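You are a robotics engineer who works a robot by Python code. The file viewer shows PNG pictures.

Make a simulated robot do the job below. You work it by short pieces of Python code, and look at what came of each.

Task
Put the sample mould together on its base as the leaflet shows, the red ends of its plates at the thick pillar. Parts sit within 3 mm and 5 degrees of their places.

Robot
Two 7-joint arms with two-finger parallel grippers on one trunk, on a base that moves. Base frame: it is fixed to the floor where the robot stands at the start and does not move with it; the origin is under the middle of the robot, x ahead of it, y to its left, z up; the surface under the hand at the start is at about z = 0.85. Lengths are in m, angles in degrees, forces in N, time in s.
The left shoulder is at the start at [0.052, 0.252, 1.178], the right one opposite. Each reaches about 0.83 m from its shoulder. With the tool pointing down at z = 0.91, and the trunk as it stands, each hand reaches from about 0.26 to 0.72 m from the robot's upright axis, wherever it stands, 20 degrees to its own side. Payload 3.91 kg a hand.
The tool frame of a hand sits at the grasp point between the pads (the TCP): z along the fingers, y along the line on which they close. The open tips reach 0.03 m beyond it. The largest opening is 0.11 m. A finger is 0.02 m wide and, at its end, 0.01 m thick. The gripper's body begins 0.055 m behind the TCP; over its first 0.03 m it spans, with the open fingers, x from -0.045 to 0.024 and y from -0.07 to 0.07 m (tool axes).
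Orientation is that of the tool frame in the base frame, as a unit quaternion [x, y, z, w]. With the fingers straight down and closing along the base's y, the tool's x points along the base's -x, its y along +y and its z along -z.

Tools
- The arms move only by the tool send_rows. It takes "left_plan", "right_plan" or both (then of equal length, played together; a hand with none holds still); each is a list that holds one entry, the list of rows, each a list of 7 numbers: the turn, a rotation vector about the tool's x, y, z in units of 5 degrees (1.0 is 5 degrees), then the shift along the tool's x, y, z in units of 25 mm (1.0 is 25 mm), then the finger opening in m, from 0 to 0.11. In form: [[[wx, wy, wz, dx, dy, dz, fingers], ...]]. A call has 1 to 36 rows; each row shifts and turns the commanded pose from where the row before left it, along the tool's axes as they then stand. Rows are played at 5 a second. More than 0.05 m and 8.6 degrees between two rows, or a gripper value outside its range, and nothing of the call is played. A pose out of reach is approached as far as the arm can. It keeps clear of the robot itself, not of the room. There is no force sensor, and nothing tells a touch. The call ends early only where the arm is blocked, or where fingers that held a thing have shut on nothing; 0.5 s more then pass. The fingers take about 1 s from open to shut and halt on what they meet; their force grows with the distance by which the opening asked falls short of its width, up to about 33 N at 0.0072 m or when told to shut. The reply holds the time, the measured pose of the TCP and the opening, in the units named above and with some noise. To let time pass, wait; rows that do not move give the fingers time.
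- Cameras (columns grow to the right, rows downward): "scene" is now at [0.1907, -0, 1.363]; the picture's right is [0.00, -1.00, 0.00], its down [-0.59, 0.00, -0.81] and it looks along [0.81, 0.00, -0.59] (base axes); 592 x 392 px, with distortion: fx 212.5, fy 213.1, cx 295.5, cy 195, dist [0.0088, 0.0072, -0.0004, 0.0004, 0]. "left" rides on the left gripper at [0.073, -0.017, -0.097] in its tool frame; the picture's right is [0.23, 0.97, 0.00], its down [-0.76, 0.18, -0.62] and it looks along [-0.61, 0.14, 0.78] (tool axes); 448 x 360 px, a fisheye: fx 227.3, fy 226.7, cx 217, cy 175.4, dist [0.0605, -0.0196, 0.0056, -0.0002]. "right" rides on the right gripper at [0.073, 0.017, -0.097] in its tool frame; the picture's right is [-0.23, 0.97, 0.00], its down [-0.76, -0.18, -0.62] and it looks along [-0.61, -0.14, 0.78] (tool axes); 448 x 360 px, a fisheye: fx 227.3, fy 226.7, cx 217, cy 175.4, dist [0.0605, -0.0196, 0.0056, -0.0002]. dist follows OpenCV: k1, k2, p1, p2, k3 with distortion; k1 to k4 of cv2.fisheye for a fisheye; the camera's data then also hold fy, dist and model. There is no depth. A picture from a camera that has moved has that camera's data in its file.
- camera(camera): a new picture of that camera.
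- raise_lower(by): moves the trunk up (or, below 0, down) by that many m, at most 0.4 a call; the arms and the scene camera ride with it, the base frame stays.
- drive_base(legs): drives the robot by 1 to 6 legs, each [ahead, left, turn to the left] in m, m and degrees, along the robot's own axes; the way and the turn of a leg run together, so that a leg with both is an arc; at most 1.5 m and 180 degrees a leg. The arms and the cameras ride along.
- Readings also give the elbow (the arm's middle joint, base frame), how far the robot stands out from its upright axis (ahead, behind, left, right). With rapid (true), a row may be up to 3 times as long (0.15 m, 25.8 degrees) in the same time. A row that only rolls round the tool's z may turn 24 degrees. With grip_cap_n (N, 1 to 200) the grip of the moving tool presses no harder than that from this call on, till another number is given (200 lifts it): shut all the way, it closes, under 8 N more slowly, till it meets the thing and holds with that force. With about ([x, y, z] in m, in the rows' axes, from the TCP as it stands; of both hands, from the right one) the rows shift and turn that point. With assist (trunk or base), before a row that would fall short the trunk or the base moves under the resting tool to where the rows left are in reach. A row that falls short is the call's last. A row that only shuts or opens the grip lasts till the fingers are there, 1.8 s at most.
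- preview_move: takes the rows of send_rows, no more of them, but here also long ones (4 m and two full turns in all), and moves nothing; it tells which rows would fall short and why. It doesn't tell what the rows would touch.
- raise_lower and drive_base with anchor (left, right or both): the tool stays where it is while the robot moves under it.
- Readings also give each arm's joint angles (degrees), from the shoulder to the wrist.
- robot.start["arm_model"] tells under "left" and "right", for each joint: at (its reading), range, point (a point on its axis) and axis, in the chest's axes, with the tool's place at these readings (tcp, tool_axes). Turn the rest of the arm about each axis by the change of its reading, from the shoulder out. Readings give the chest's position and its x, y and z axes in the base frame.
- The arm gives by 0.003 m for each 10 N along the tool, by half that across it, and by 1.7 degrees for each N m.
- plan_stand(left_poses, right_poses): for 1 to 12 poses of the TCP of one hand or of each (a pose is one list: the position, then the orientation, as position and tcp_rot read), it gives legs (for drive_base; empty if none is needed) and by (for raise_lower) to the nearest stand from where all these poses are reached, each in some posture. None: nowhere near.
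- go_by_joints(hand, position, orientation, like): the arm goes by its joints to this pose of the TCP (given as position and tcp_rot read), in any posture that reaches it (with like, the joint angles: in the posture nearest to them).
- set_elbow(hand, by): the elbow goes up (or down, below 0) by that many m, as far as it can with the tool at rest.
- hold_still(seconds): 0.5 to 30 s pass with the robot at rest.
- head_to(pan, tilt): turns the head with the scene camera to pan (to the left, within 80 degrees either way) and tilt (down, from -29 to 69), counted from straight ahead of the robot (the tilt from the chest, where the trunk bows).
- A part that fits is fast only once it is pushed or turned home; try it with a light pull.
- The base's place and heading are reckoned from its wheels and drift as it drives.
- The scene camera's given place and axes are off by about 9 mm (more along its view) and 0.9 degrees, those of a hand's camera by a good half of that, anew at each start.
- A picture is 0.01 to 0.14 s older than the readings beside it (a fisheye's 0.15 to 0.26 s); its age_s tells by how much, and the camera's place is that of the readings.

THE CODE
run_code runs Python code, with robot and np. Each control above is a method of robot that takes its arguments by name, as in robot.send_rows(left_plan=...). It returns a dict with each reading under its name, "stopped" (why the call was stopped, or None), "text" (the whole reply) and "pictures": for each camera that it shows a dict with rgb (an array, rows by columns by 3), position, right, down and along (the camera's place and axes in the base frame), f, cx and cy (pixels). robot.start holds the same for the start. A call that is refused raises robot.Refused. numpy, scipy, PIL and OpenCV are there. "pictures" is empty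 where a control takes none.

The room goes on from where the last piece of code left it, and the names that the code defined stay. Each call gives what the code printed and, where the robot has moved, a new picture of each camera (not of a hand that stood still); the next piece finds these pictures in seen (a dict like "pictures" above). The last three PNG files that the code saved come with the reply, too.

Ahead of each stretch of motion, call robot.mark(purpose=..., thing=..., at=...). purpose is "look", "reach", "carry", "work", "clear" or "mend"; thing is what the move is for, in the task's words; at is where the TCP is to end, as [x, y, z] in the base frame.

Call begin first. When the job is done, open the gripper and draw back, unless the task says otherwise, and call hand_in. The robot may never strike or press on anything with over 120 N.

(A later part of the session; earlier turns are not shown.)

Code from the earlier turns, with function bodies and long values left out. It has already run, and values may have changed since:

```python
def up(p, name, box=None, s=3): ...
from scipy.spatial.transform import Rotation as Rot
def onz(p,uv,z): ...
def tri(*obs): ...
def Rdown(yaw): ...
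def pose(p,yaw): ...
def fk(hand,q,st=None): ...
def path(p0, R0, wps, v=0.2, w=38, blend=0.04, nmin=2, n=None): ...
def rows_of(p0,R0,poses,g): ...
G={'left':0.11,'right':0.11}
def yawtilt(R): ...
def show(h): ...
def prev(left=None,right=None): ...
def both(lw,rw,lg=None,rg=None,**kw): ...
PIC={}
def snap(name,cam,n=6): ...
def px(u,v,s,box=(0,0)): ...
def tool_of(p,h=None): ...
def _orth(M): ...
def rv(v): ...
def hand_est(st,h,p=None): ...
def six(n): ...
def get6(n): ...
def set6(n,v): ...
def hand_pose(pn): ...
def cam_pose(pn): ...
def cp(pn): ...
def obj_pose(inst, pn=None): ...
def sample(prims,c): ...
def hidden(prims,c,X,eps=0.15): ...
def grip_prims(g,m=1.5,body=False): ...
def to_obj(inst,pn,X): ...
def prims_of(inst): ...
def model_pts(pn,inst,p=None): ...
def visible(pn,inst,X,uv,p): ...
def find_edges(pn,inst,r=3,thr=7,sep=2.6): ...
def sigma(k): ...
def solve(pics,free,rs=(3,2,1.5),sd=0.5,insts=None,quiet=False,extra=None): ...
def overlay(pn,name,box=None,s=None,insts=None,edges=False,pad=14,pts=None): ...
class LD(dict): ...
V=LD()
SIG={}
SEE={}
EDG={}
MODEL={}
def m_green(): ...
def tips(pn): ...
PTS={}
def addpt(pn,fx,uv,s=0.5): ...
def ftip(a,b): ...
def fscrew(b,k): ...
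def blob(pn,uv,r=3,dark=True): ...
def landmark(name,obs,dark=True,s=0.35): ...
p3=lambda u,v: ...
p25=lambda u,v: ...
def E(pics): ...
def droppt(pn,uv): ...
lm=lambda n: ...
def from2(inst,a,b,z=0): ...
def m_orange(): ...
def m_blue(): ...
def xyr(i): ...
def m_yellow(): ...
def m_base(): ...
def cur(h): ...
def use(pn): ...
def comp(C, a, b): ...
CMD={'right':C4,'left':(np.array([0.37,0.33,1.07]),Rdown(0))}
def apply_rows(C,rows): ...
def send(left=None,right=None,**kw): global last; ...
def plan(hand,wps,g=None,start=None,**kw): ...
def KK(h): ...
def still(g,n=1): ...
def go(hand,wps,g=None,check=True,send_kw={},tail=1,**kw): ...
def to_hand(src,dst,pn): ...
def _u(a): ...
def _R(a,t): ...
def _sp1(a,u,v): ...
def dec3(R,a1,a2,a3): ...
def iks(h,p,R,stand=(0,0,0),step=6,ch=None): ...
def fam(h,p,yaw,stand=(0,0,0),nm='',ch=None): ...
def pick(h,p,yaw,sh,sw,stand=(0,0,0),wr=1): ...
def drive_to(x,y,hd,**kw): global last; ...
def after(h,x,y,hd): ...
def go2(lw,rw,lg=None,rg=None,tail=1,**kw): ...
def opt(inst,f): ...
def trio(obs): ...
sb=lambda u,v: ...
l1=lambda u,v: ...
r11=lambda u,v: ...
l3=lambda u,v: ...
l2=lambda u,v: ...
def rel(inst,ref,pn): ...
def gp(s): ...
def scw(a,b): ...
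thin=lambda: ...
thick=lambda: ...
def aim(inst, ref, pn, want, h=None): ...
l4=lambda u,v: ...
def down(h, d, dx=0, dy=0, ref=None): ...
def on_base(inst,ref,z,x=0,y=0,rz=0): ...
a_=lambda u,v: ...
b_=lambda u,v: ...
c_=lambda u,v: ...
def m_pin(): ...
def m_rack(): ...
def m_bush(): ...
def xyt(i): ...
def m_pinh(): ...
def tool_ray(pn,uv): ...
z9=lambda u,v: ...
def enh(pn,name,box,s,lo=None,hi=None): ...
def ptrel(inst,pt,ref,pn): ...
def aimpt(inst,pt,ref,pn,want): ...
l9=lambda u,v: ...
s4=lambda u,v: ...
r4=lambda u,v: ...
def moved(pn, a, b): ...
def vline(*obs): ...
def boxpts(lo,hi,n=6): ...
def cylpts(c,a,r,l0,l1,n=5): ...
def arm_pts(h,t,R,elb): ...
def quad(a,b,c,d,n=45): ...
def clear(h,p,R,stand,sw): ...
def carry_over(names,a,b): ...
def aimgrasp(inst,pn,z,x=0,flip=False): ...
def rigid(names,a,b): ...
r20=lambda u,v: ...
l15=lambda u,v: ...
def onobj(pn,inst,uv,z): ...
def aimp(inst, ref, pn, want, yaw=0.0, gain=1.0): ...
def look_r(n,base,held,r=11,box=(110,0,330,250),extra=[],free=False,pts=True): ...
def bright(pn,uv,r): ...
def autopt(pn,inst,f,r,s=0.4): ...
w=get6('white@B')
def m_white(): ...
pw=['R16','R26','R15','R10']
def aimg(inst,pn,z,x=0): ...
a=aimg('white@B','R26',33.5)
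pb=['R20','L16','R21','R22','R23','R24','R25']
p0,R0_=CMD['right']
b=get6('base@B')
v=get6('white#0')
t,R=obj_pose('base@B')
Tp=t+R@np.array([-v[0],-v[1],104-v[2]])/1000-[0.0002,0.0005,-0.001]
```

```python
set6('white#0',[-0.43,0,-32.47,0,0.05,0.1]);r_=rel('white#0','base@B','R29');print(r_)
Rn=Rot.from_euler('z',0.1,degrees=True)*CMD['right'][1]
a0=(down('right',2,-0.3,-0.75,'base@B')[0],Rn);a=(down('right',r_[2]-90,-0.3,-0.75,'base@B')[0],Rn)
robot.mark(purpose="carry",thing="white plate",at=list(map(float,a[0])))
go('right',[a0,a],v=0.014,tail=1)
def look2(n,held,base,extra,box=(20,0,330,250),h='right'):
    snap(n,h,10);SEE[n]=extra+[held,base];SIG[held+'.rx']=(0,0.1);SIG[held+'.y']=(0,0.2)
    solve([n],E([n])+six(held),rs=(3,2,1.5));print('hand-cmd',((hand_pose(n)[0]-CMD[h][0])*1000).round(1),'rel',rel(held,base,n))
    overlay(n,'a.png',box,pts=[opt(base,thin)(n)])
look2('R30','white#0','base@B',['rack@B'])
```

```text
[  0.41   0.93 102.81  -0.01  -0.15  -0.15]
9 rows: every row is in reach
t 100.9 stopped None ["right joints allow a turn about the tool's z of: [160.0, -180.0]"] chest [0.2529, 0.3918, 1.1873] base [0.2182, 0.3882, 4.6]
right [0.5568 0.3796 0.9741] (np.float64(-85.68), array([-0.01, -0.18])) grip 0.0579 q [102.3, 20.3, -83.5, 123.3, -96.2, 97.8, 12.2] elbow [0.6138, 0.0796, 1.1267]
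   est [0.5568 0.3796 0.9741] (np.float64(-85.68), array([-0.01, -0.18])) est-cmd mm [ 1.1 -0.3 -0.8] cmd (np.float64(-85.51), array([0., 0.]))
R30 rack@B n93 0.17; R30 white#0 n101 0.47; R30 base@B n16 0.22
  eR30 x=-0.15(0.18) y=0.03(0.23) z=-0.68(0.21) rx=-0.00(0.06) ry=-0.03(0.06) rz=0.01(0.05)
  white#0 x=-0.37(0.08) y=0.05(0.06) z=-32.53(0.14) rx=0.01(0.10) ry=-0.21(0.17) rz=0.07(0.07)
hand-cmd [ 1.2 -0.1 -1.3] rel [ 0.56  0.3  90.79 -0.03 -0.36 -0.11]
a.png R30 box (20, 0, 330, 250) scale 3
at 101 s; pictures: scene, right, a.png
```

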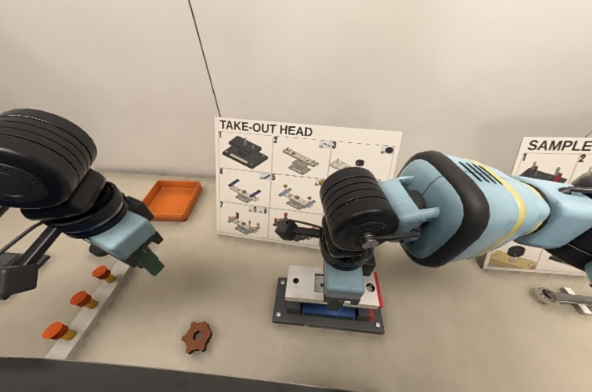

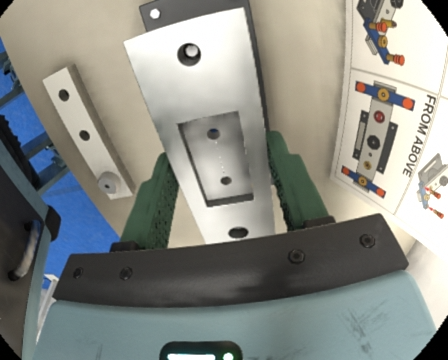

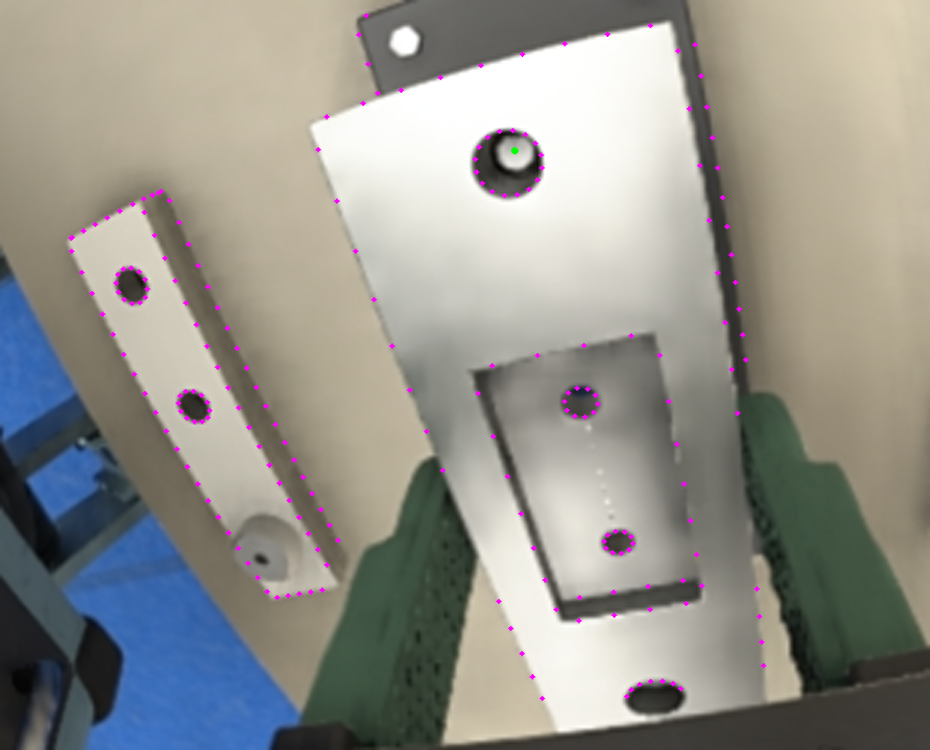

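```python
print('near pin tip',onobj('R25','base@B',r20(408,733),76.3),onobj('R24','base@B',r20(411,648),76.3),'far',onobj('R24','base@B',r20(472,848),76.3))
a0=down('right',10,-0.3,-0.5,'base@B');a=down('right',90.8-70.5,-0.3,-0.5,'base@B')
robot.mark(purpose="carry",thing="white plate",at=list(map(float,a[0])))
go('right',[a0,a],v=0.018,tail=1)
look2('R31','white#0','base@B',['rack@B'])
```

```text
near pin tip [-17.77  -0.46  76.3 ] [-17.77  -0.66  76.3 ] far [18.9  -0.14 76.3 ]
10 rows: every row is in reach
t 103.0 stopped None ["right joints allow a turn about the tool's z of: [160.0, -180.0]"] chest [0.2528, 0.3918, 1.1875] base [0.2182, 0.3882, 4.6]
right [0.5568 0.3804 0.9539] (np.float64(-85.66), array([-0.05, -0.2 ])) grip 0.0579 q [101.0, 20.5, -86.1, 123.0, -98.9, 95.8, 11.8] elbow [0.6119, 0.0793, 1.1175]
   est [0.5568 0.3804 0.9539] (np.float64(-85.66), array([-0.05, -0.2 ])) est-cmd mm [ 1.7  0.3 -0.7] cmd (np.float64(-85.51), array([0., 0.]))
R31 rack@B n91 0.13; R31 white#0 n79 0.42; R31 base@B n17 0.32
  eR31 x=-0.40(0.15) y=0.21(0.18) z=-0.31(0.19) rx=-0.02(0.06) ry=-0.02(0.06) rz=0.03(0.05)
  white#0 x=-0.36(0.09) y=0.09(0.06) z=-32.52(0.15) rx=0.00(0.10) ry=-0.16(0.21) rz=0.12(0.08)
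hand-cmd [ 1.4  0.4 -1.1] rel [-0.2   0.08 70.71 -0.03 -0.39 -0.05]
a.png R31 box (20, 0, 330, 250) scale 3
at 103 s; pictures: scene, right, a.png
```

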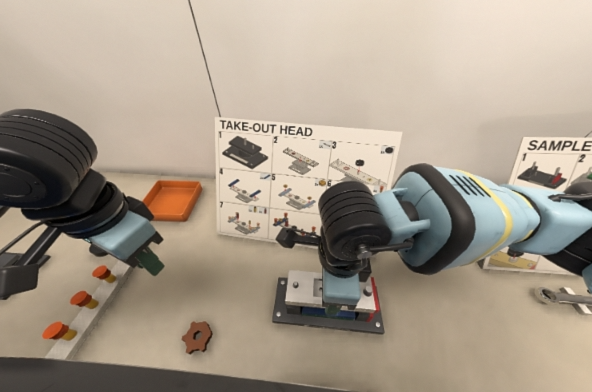

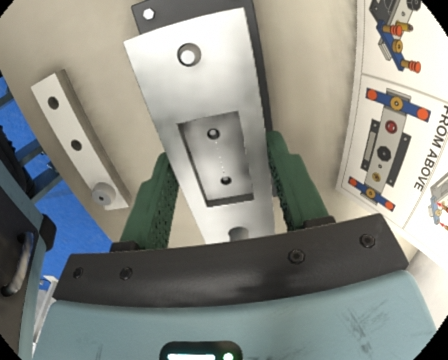

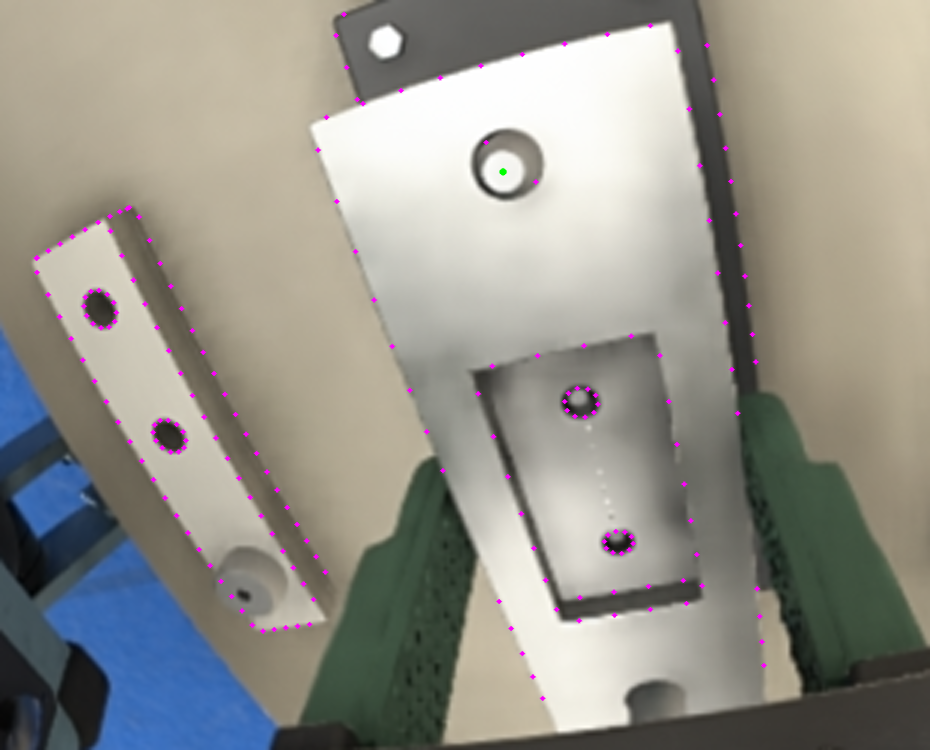

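```python
a=down('right',70.7-47.8,0,0,'base@B')
robot.mark(purpose="carry",thing="white plate",at=list(map(float,a[0])))
go('right',[a],v=0.028,tail=2)
look2('R32','white#0','base@B',['rack@B'])
```

```text
9 rows: every row is in reach
t 104.9 stopped None ["right joints allow a turn about the tool's z of: [160.0, -180.0]"] chest [0.2529, 0.3918, 1.1876] base [0.2183, 0.3882, 4.6]
right [0.5565 0.3806 0.9332] (np.float64(-85.65), array([-0.18, -0.01])) grip 0.0579 q [98.9, 20.8, -88.0, 122.5, -101.9, 94.3, 11.1] elbow [0.6114, 0.0779, 1.1048]
   est [0.5565 0.3806 0.9332] (np.float64(-85.65), array([-0.18, -0.01])) est-cmd mm [1.4 0.4 1.5] cmd (np.float64(-85.51), array([0., 0.]))
R32 rack@B n91 0.18; R32 white#0 n73 0.46; R32 base@B n21 0.24
  eR32 x=-0.17(0.13) y=-0.34(0.11) z=-1.27(0.18) rx=-0.04(0.05) ry=-0.05(0.06) rz=0.02(0.04)
  white#0 x=-0.42(0.09) y=0.10(0.07) z=-32.66(0.15) rx=0.00(0.10) ry=-0.14(0.21) rz=0.12(0.08)
hand-cmd [1.3 0.1 0.5] rel [-0.1  -0.12 49.26 -0.12 -0.2   0.05]
a.png R32 box (20, 0, 330, 250) scale 3
at 105 s; pictures: scene, right, a.png
```

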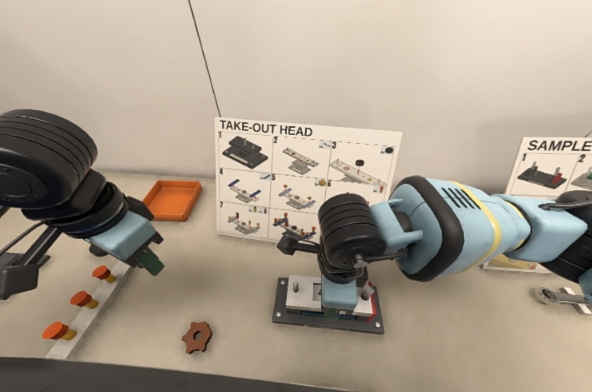

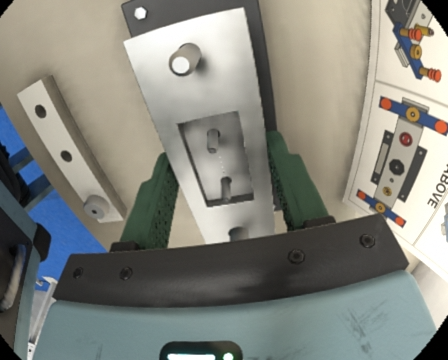

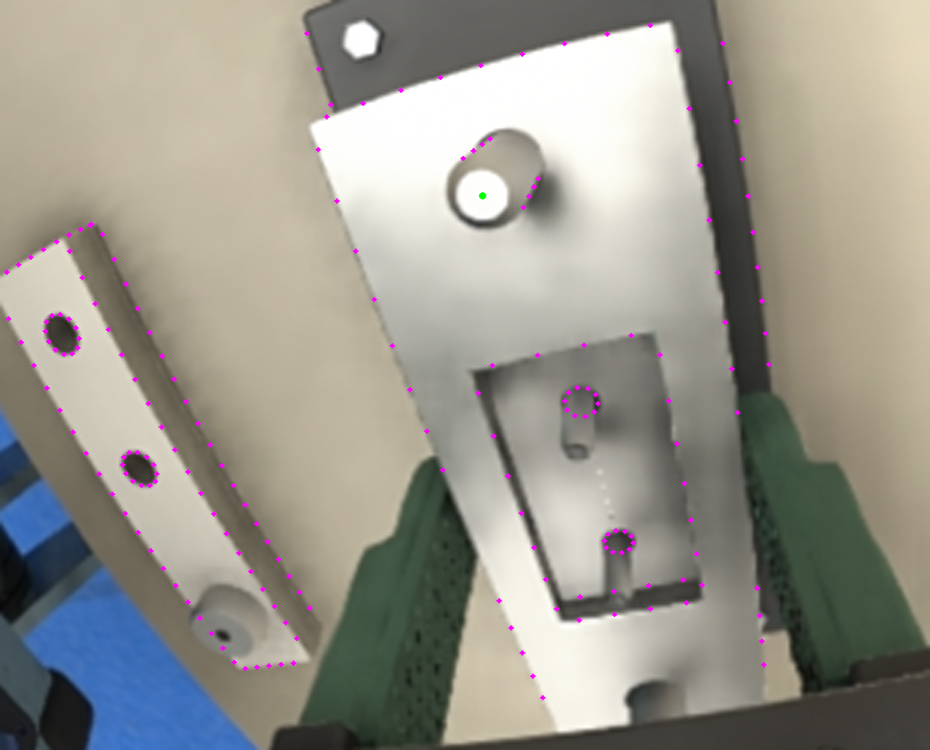

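```python
print('shelf foot',onz(cp('R1'),[p3(207,440),p3(180,585)],0.0),onz(cp('R9'),[p3(652,680),p3(207,748)],0.0),'bin',onz(cp('R1'),p3(290,578),0.3))
C_=(0.16,-0.27,4.6)
fam('right',[0.768,-0.545,0.885],168.7,C_,'yellow');fam('left',[0.442,-0.131,0.89],-29,C_,'orange')
p0,R0_=CMD['right'];Tp=[0.63,0.17,1.05]
robot.mark(purpose="clear",thing="white plate",at=Tp)
G['right']=0.078
rows=still(0.078)+plan('right',[(p0+[0,0,0.075],R0_),(Tp,Rdown(-165))],v=0.14,w=42,blend=0.02)
if prev(right=rows)=='every row is in reach': send(right=rows)
snap('S19','scene',10);snap('L19','left',10);snap('R33','right',10)
up(PIC['S19'],'a.png',(260,250,410,345),8);up(PIC['R33'],'b.png',None,3)
```

```text
shelf foot [[ 0.0325 -1.5382  0.    ]
 [ 0.067  -2.0811  0.    ]] [[ 0.033  -1.5424  0.    ]
 [-1.6585 -1.6866  0.    ]] bin [[ 0.368  -1.4561  0.3   ]]
yellow right [0.768, -0.545, 0.885] 168.7 
    j2<90 j6+ swivel -66 48 best 12 [ 110.   42. -104.   74.  -88.   74.   48.] elbow [ 0.51 -0.7   1.16]
    j2<90 j6- swivel -66 48 best 12 [ 110.   42. -104.   74.   92.  -74. -132.] elbow [ 0.51 -0.7   1.16]
    j2>90 j6+ swivel 18 36 best 30 [-58. 142.  53.  74. -73.  63.  46.] elbow [ 0.52 -0.68  1.21]
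    j2>90 j6- swivel 18 36 best 30 [ -58.  142.   53.   74.  107.  -63. -134.] elbow [ 0.52 -0.68  1.21]
orange left [0.442, -0.131, 0.89] -29 
    j2<90 j6+ swivel -30 60 best 6 [ 109.   34. -108.  137. -107.   79. -108.] elbow [0.47 0.17 1.15]
    j2<90 j6- swivel -30 60 best 6 [ 109.   34. -108.  137.   73.  -79.   72.] elbow [0.47 0.17 1.15]
16 rows: every row is in reach
t 108.8 stopped None ["right joints allow a turn about the tool's z of: [110.0, -230.0]"] chest [0.252, 0.3924, 1.1874] base [0.2182, 0.3882, 4.6]
right [0.6292 0.1698 1.0488] (np.float64(-165.09), array([0.15, 0.24])) grip 0.078 q [106.7, 57.9, -72.0, 126.0, -84.6, 102.2, 57.7] elbow [0.5136, -0.1092, 1.1691]
   est [0.6292 0.1698 1.0488] (np.float64(-165.09), array([0.15, 0.24])) est-cmd mm [-0.8 -0.2 -1.2] cmd (np.float64(-165.0), array([ 0., -0.]))
at 109 s; pictures: scene, right, a.png, b.png
```

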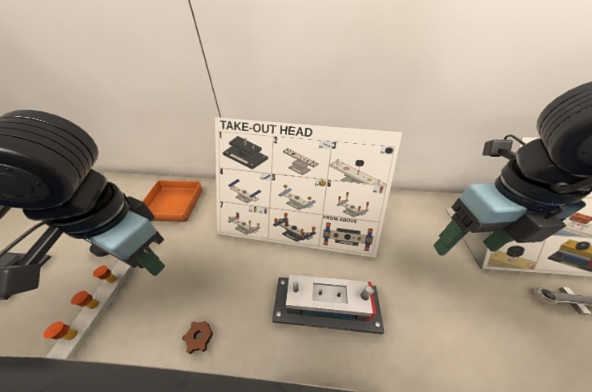

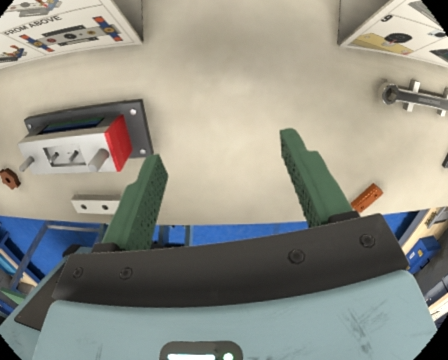

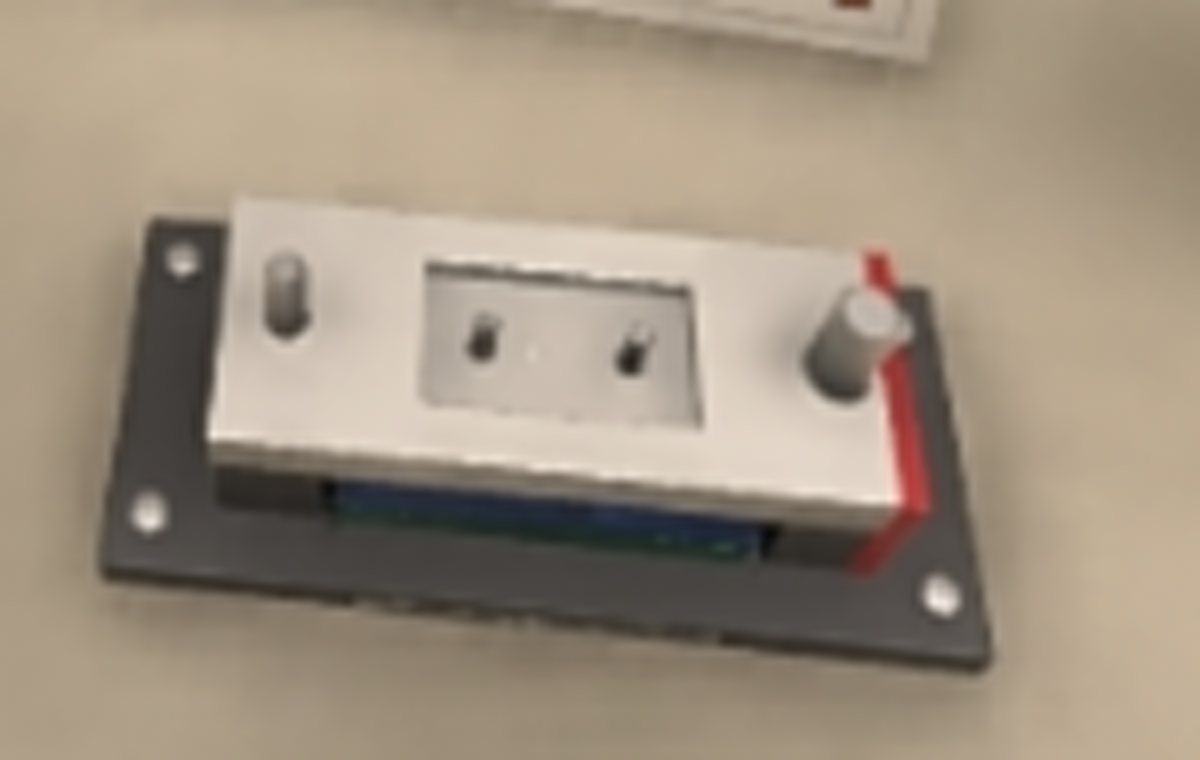

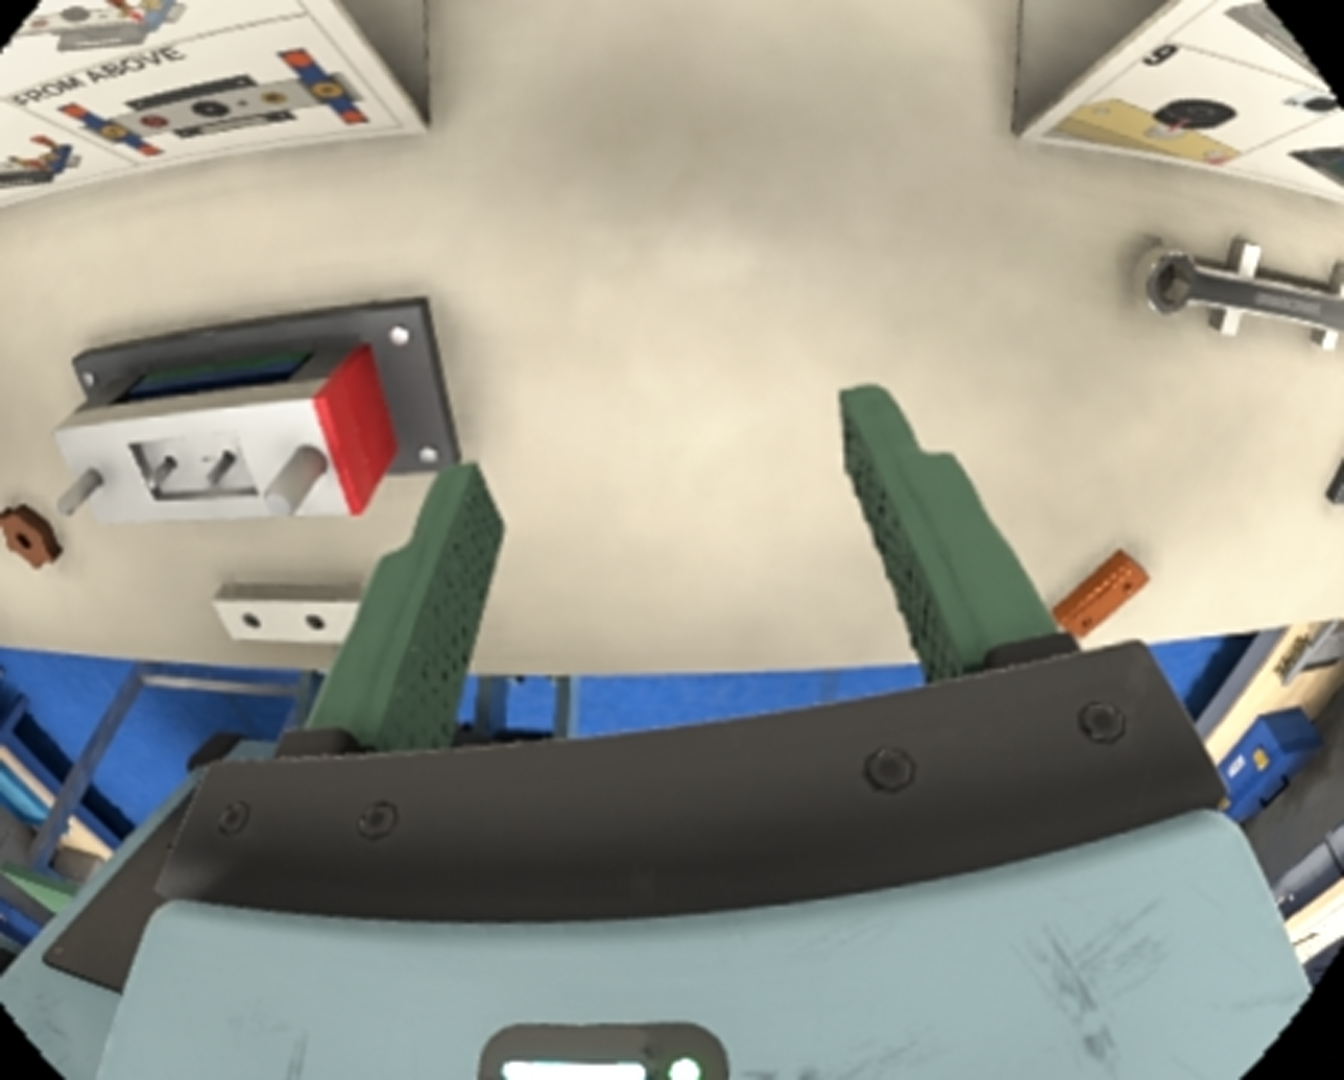

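```python
robot.mark(purpose="reach",thing="orange insert and yellow plate",at=after('right',*C_))
drive_to(*C_)
snap('R34','right');snap('L20','left');snap('S20','scene',10)
carry_over(['orange','yellow'],'0','C')
SEE['L20']=['orange@C'];SEE['S20']=['orange@C','yellow@C'];SEE['R34']=['yellow@C']
overlay('L20','a.png',(0,0,448,270),3);overlay('S20','b.png',(0,0,592,392),2);up(PIC['S20'],'c.png',(200,80,400,250),6)
```

```text
time: 115.1
left_position: [0.4577, 0.0224, 1.0302]
left_tcp_rot: [0.129, 0.992, -0.002, 0.003]
left_grip_width: 0.0207
left_joint angles: [115.5, 70.0, -84.3, 140.7, 97.5, -94.4, 51.3]
left_elbow: [0.3073, 0.2921, 1.191]
right_position: [0.5735, -0.4947, 1.0493]
right_tcp_rot: [0.991, 0.135, 0.002, -0.001]
right_grip_width: 0.078
right_joint angles: [106.7, 57.9, -72.0, 126.0, -84.6, 102.2, 57.7]
right_elbow: [0.4616, -0.7732, 1.1696]
trunk travel left (down, up): [-0.439, 0.075]
robot x, y, heading: [0.1634, -0.2788, 4.8]
stands out: [0.493, 0.28, 0.618, 0.588]
chest position: [0.1938, -0.2761, 1.1882]
chest axes: [[0.9225, 0.0793, -0.3777], [-0.0858, 0.9963, -0.0004], [0.3763, 0.0328, 0.9259]]
head pan, tilt: [5.0, 45.0] None
right est-cmd [-2.7  0.4 -0.4] (np.float64(-164.52), array([0.22, 0.18])) (np.float64(-164.8), array([ 0., -0.]))
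left est-cmd [-4.4  1.2  0.5] (np.float64(-14.83), array([ 0.24, -0.27])) (np.float64(-14.8), array([0., 0.]))
a.png L20 box (0, 0, 448, 270) scale 3
b.png S20 box (0, 0, 592, 392) scale 2
at 115 s; pictures: scene, right, left, a.png, b.png, c.png
```

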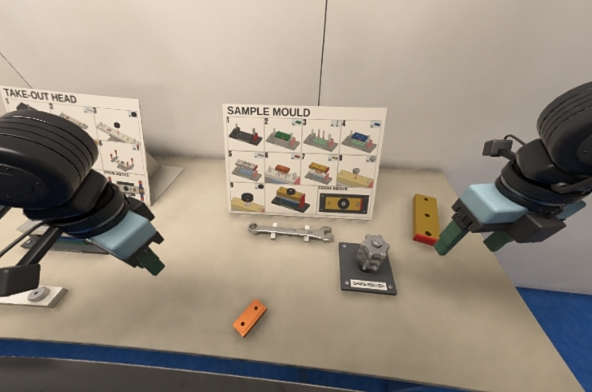

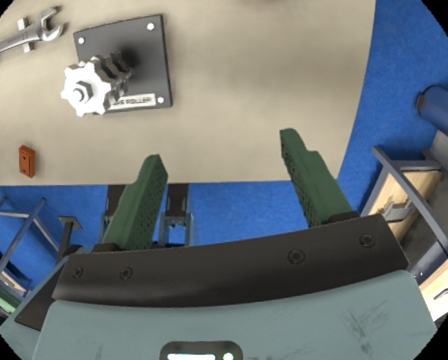

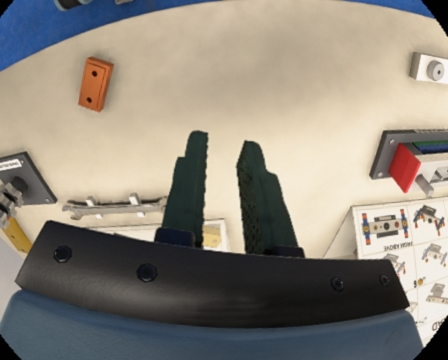

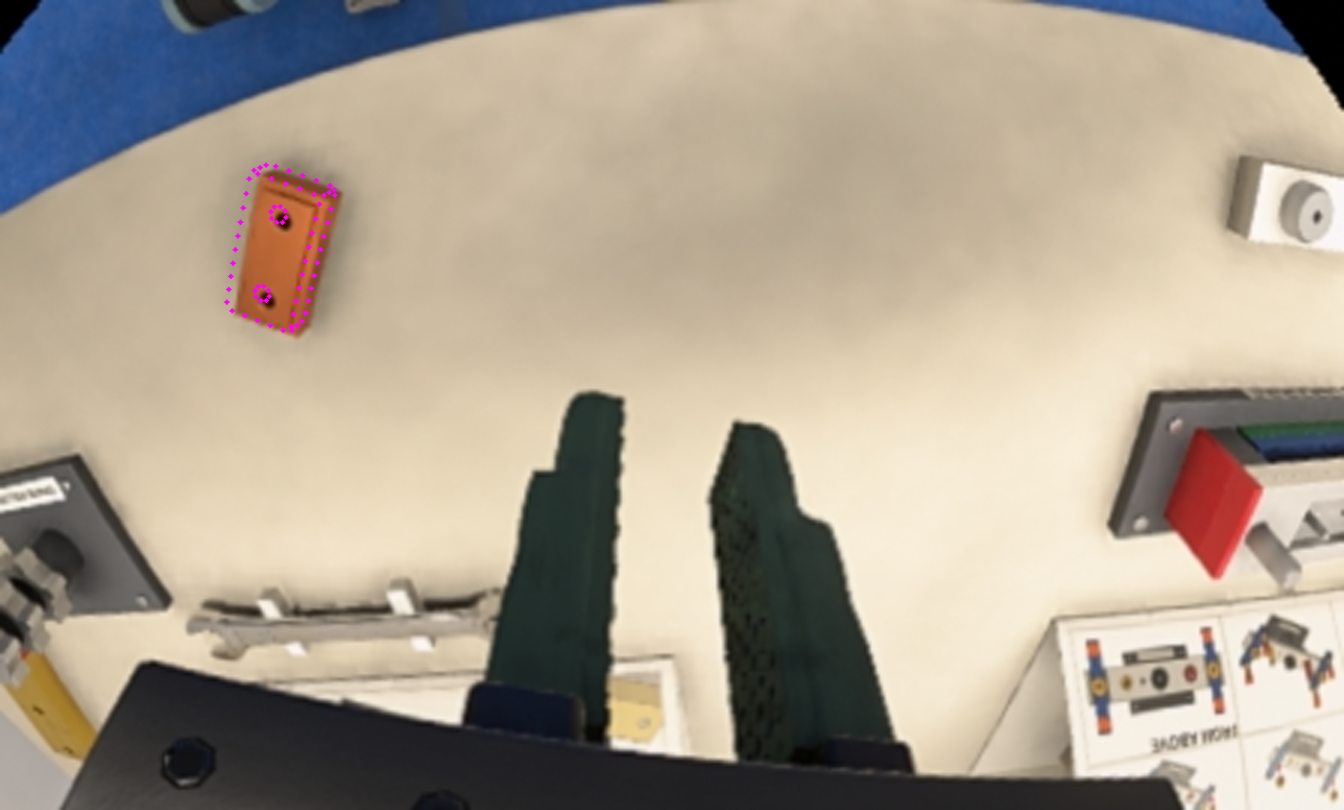

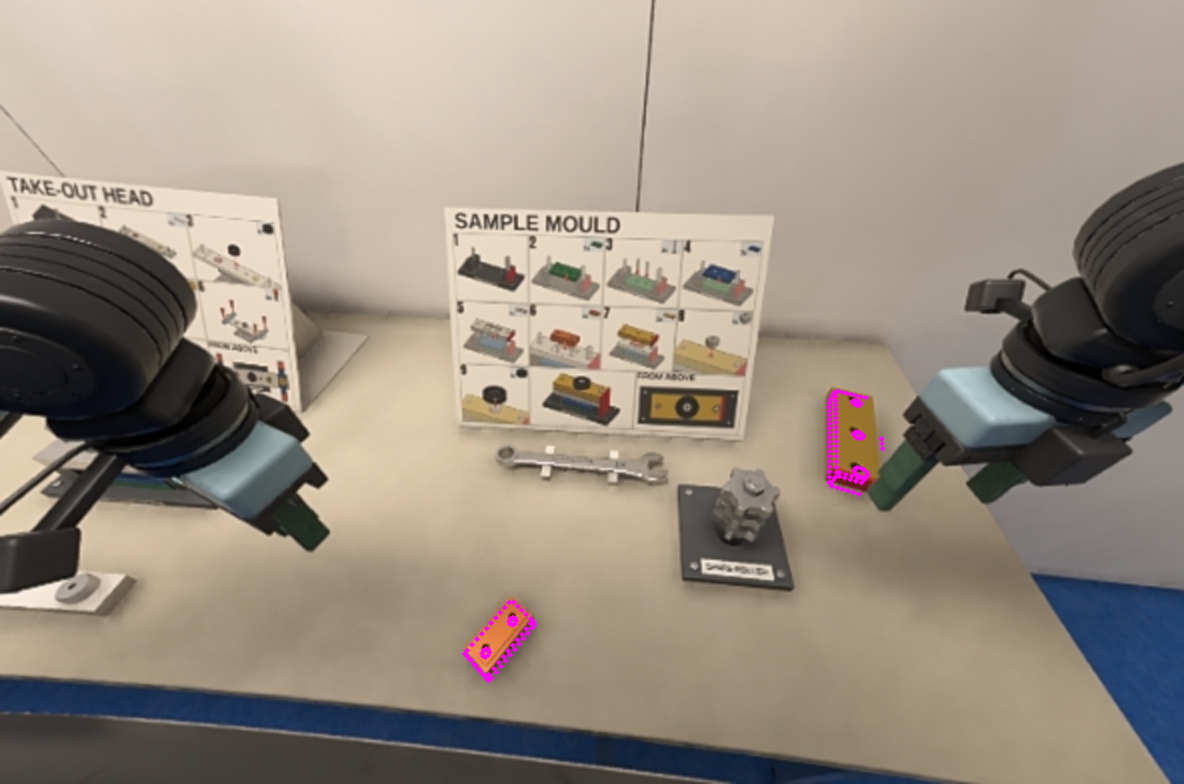

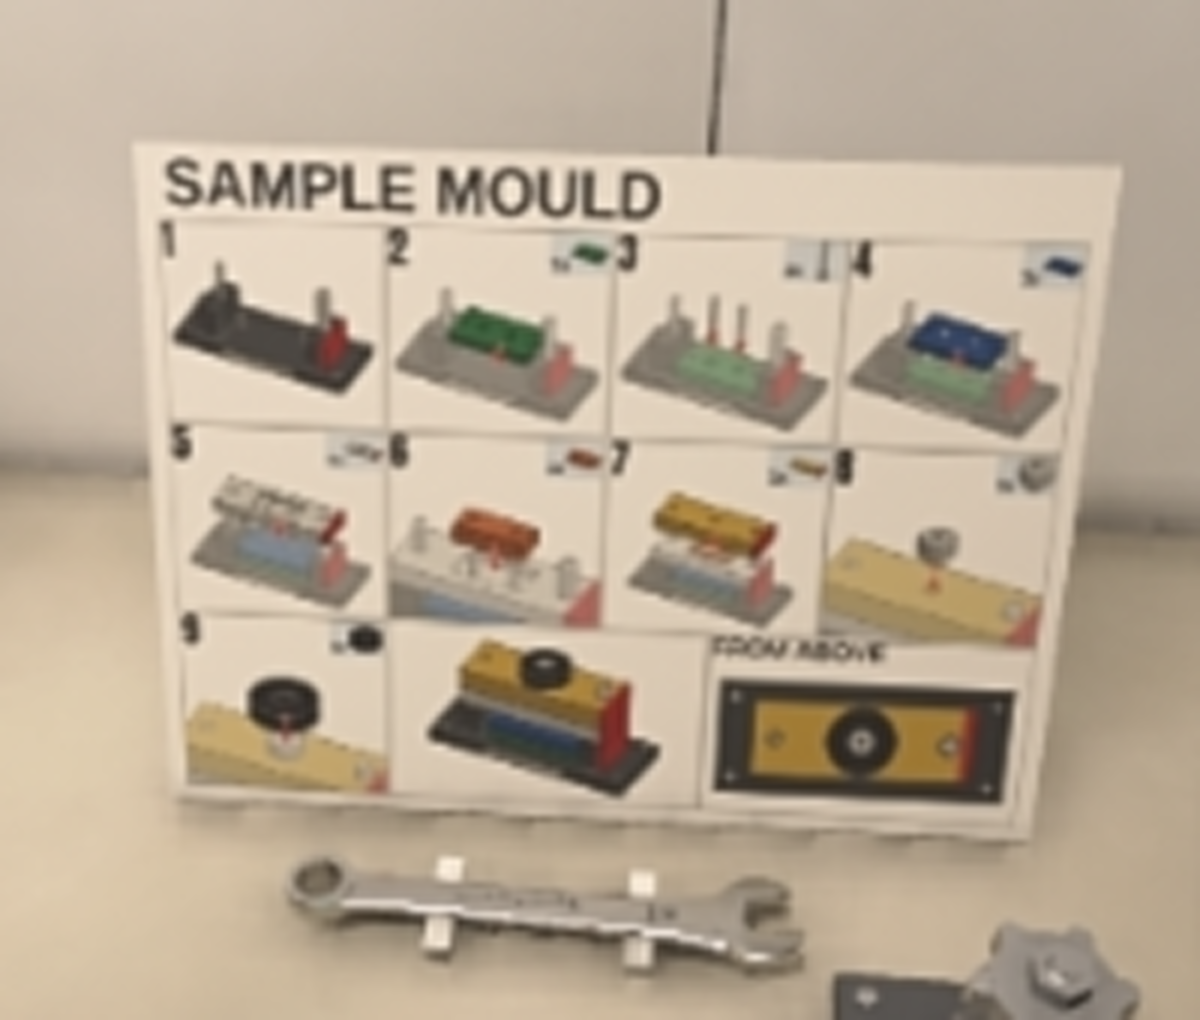

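```python
h1=tri((cp('L20'),blob('L20',p3(282,219),5)),(cp('S20'),blob('S20',px(486,653,2),3.5)));h2=tri((cp('L20'),blob('L20',p3(266,298),5)),(cp('S20'),blob('S20',px(512,621,2),3.5)));print(h1,h2)
from2('orange@C',h1[0]*1000,h2[0]*1000)
solve(['S20'],xyr('yellow@C'),insts=['yellow@C'],rs=(3,2,1.5))
for h,n in (('right','R34'),('left','L20')):
    t,R=hand_pose(n);print(h,t-CMD[h][0]);CMD[h]=(CMD[h][0]+0.7*(t-CMD[h][0]),CMD[h][1])
o=get6('orange@C');y=get6('yellow@C');To=[o[0]/1000,o[1]/1000,0.915];Ty=[y[0]/1000,y[1]/1000,0.925]
robot.mark(purpose="reach",thing="orange insert and yellow plate",at=To)
go2([([To[0],To[1]+0.01,0.96],Rdown(o[5])),(To,Rdown(o[5]))],[([Ty[0]-0.01,Ty[1],0.975],Rdown(y[5])),(Ty,Rdown(y[5]))],lg=0.05,v=0.14,blend=0.03,tail=2)
snap('R35','right',10);snap('L21','left',10);SEE['R35']=['yellow@C'];SEE['L21']=['orange@C']
overlay('R35','a.png',(60,0,400,270),3);up(PIC['L21'],'b.png',(170,60,290,190),8);up(PIC['L20'],'c.png',(65,45,125,120),12)
```

```text
(array([ 0.4294, -0.1243,  0.8657]), [0.00043853210341296373, 0.0004385321034128956]) (array([ 0.4611, -0.1415,  0.8656]), [0.0005267543898127007, 0.0005267543898127096])
orange@C [ 445.2649 -132.9423    0.        0.        0.      -28.4494] 36.100698774887384
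S20 yellow@C n71 0.15
  yellow@C x=776.27(0.46) y=-544.39(0.21) rz=168.92(0.24)
right [-0.0026  0.0004 -0.0006]
left [-0.0046  0.0012  0.0006]
14 rows: every row is in reach
t 118.0 stopped None ["left joints allow a turn about the tool's z of: [240.0, -110.0]", "right joints allow a turn about the tool's z of: [120.0, -220.0]"] chest [0.195, -0.2763, 1.1875] base [0.1634, -0.279, 4.8]
left [ 0.4456 -0.1348  0.9152] (np.float64(-28.46), array([ 0.04, -0.23])) grip 0.0497 q [101.4, 36.6, -96.3, 138.0, 74.6, -87.8, 68.8] elbow [0.4555, 0.1769, 1.1221]
   est [ 0.4456 -0.1348  0.9152] (np.float64(-28.46), array([ 0.04, -0.23])) est-cmd mm [ 0.3 -1.8  0.2] cmd (np.float64(-28.45), array([0., 0.]))
right [ 0.7773 -0.5437  0.9258] (np.float64(168.98), array([0.13, 0.19])) grip 0.078 q [97.8, 41.8, -77.0, 74.5, -101.1, 90.1, 47.4] elbow [0.5121, -0.7011, 1.1203]
   est [ 0.7773 -0.5437  0.9258] (np.float64(168.98), array([0.13, 0.19])) est-cmd mm [1.1 0.7 0.8] cmd (np.float64(168.92), array([-0.,  0.]))
a.png R35 box (60, 0, 400, 270) scale 3
at 118 s; pictures: scene, right, left, a.png, b.png, c.png
```

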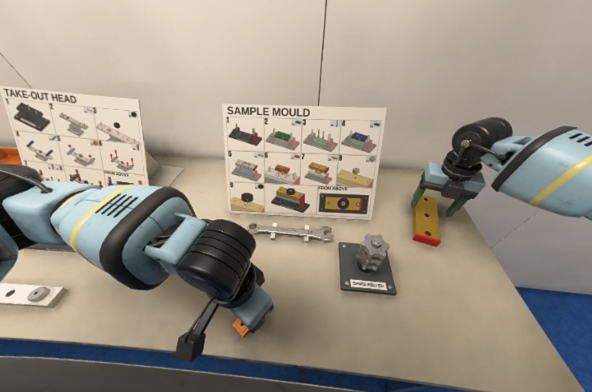

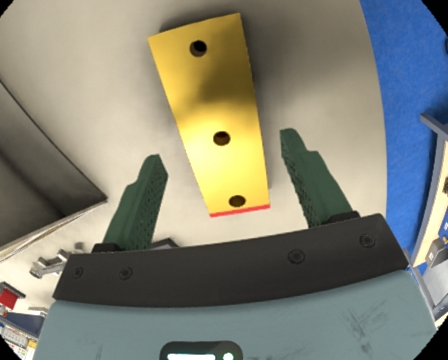

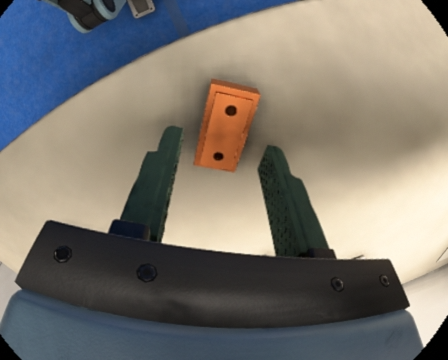

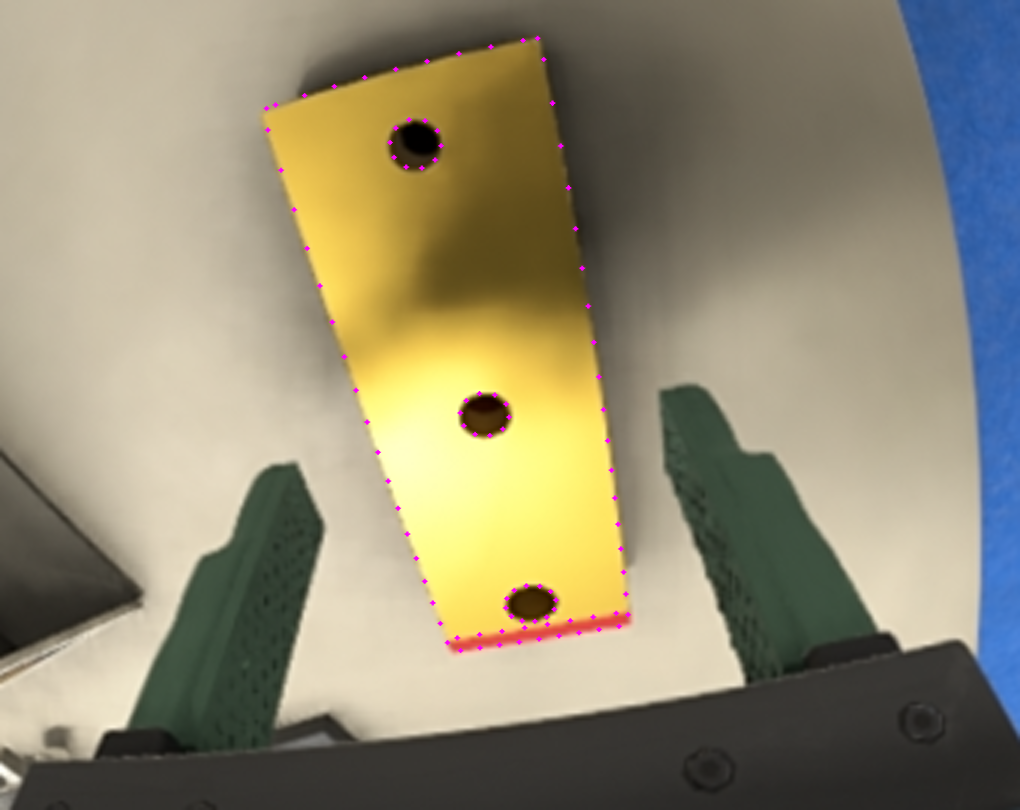

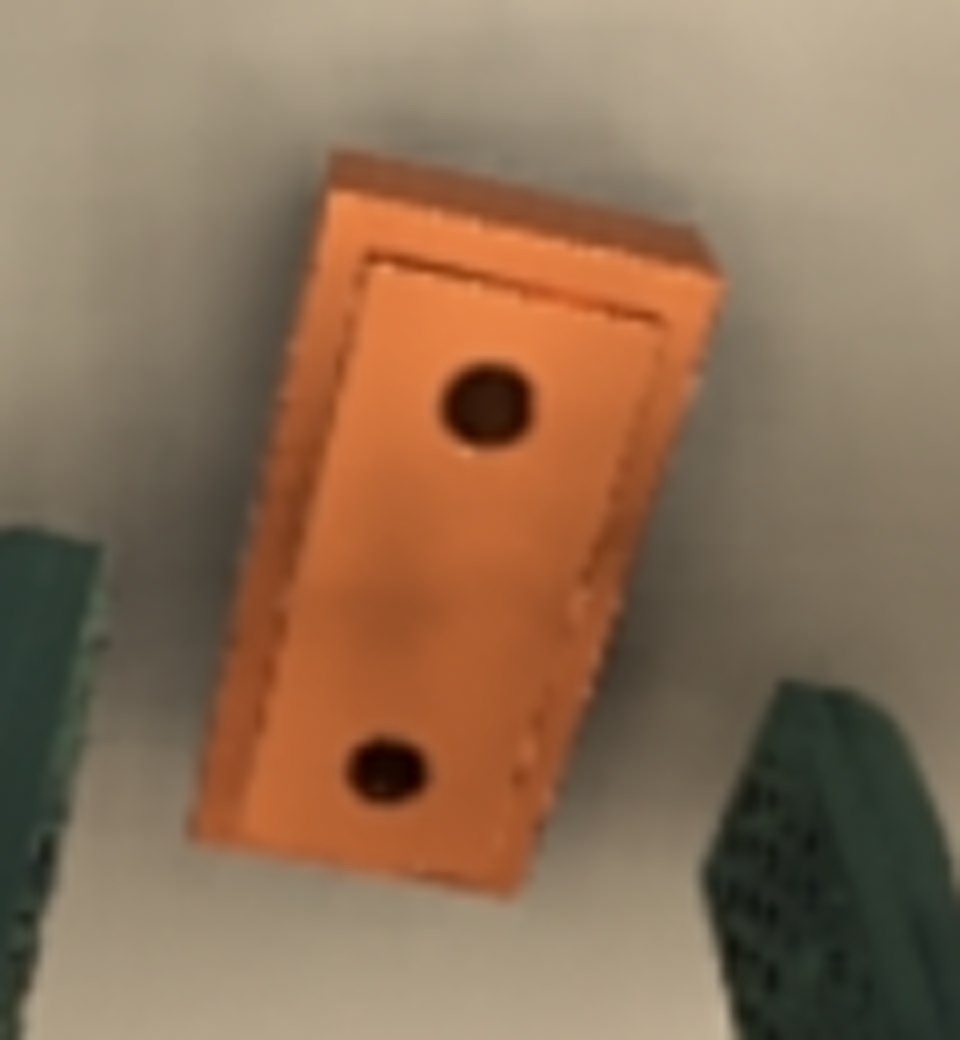

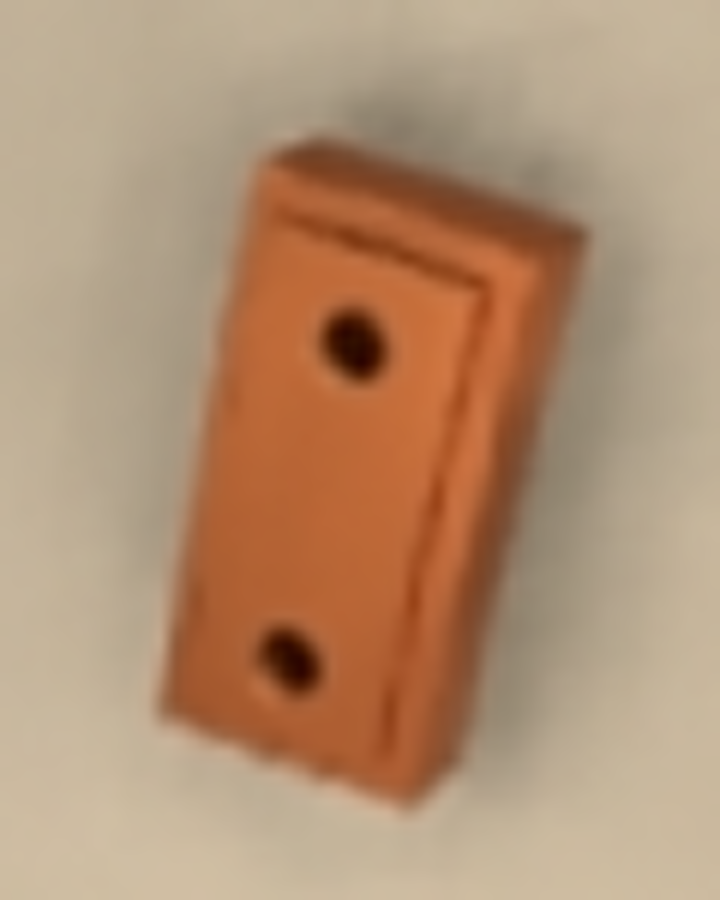

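```python
V.update({'o.L':64.,'o.W':32.,'o.H':14.,'o.l':54.,'o.w':24.,'o.h':17.,'o.r':3.4})
def m_orange():
    L,W,H=V['o.L']/2,V['o.W']/2,V['o.H'];l,w,h=V['o.l']/2,V['o.w']/2,V['o.h']
    return [('box',(-L,-W,0),(L,W,H),(14,7,2)),('obox',(-l-0.5,-w-0.5,H),(l+0.5,w+0.5,h+0.7))]+[('circ',s*V['g.b'],0,h,V['o.r'],14) for s in(-1,1)]
def m_orange():
    L,W,H=V['o.L']/2,V['o.W']/2,V['o.H'];l,w,h=V['o.l']/2,V['o.w']/2,V['o.h']
    return [('box',(-L,-W,0),(L,W,H),(14,7,2)),('obox',(-l-0.7,-w-0.7,H),(l+0.7,w+0.7,h))]+[('circ',s*V['g.b'],0,h,V['o.r'],14) for s in(-1,1)]
MODEL['orange']=m_orange
pc=['L20','L21','S20','R35']
solve(['L21'],xyr('orange@C'),rs=(5,3,2),quiet=True)
solve(pc,E(pc)+xyr('orange@C')+xyr('yellow@C')+['o.L','o.W','o.H','o.h','o.r','y.r0'],rs=(3,2,1.5))
to_hand('orange@C','orange#0','L21');to_hand('yellow@C','yellow#0','R35');print(get6('orange#0'),get6('yellow#0'))
overlay('L21','a.png',(170,60,290,190),8);overlay('L20','b.png',(65,45,125,120),12);
```

```text
L20 orange@C n88 0.18; L21 orange@C n65 0.21; S20 orange@C n63 0.18; S20 yellow@C n71 0.16; R35 yellow@C n87 0.26
  eL20 x=0.40(0.40) y=-0.36(0.44) z=0.36(0.52) rx=-0.02(0.07) ry=-0.01(0.07) rz=0.02(0.07)
  eL21 x=-0.18(0.38) y=0.34(0.38) z=-0.94(0.42) rx=0.01(0.07) ry=0.02(0.07) rz=-0.01(0.07)
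  eS20 x=-0.25(0.47) y=-0.01(0.48) z=0.16(0.50) rx=-0.00(0.05) ry=0.02(0.05) rz=0.01(0.05)
  eR35 x=0.02(0.52) y=0.03(0.48) z=-0.00(0.17) rx=0.00(0.07) ry=0.01(0.07) rz=-0.01(0.07)
  orange@C x=445.25(0.38) y=-133.35(0.38) rz=-28.37(0.18)
  yellow@C x=775.91(0.52) y=-544.30(0.49) rz=169.09(0.09)
  o L=63.66(0.25) W=31.79(0.21) H=13.24(0.41) h=16.24(0.39) r=3.49(0.06)
  y r0=6.23(0.13)
[ -0.6392   1.0995 -63.8554   0.1865   0.1114   0.0605] [  1.1983   0.8942 -75.5864   0.2     -0.0875   0.1177]
a.png L21 box (170, 60, 290, 190) scale 8
b.png L20 box (65, 45, 125, 120) scale 12
at 118 s; pictures: a.png, b.png
```

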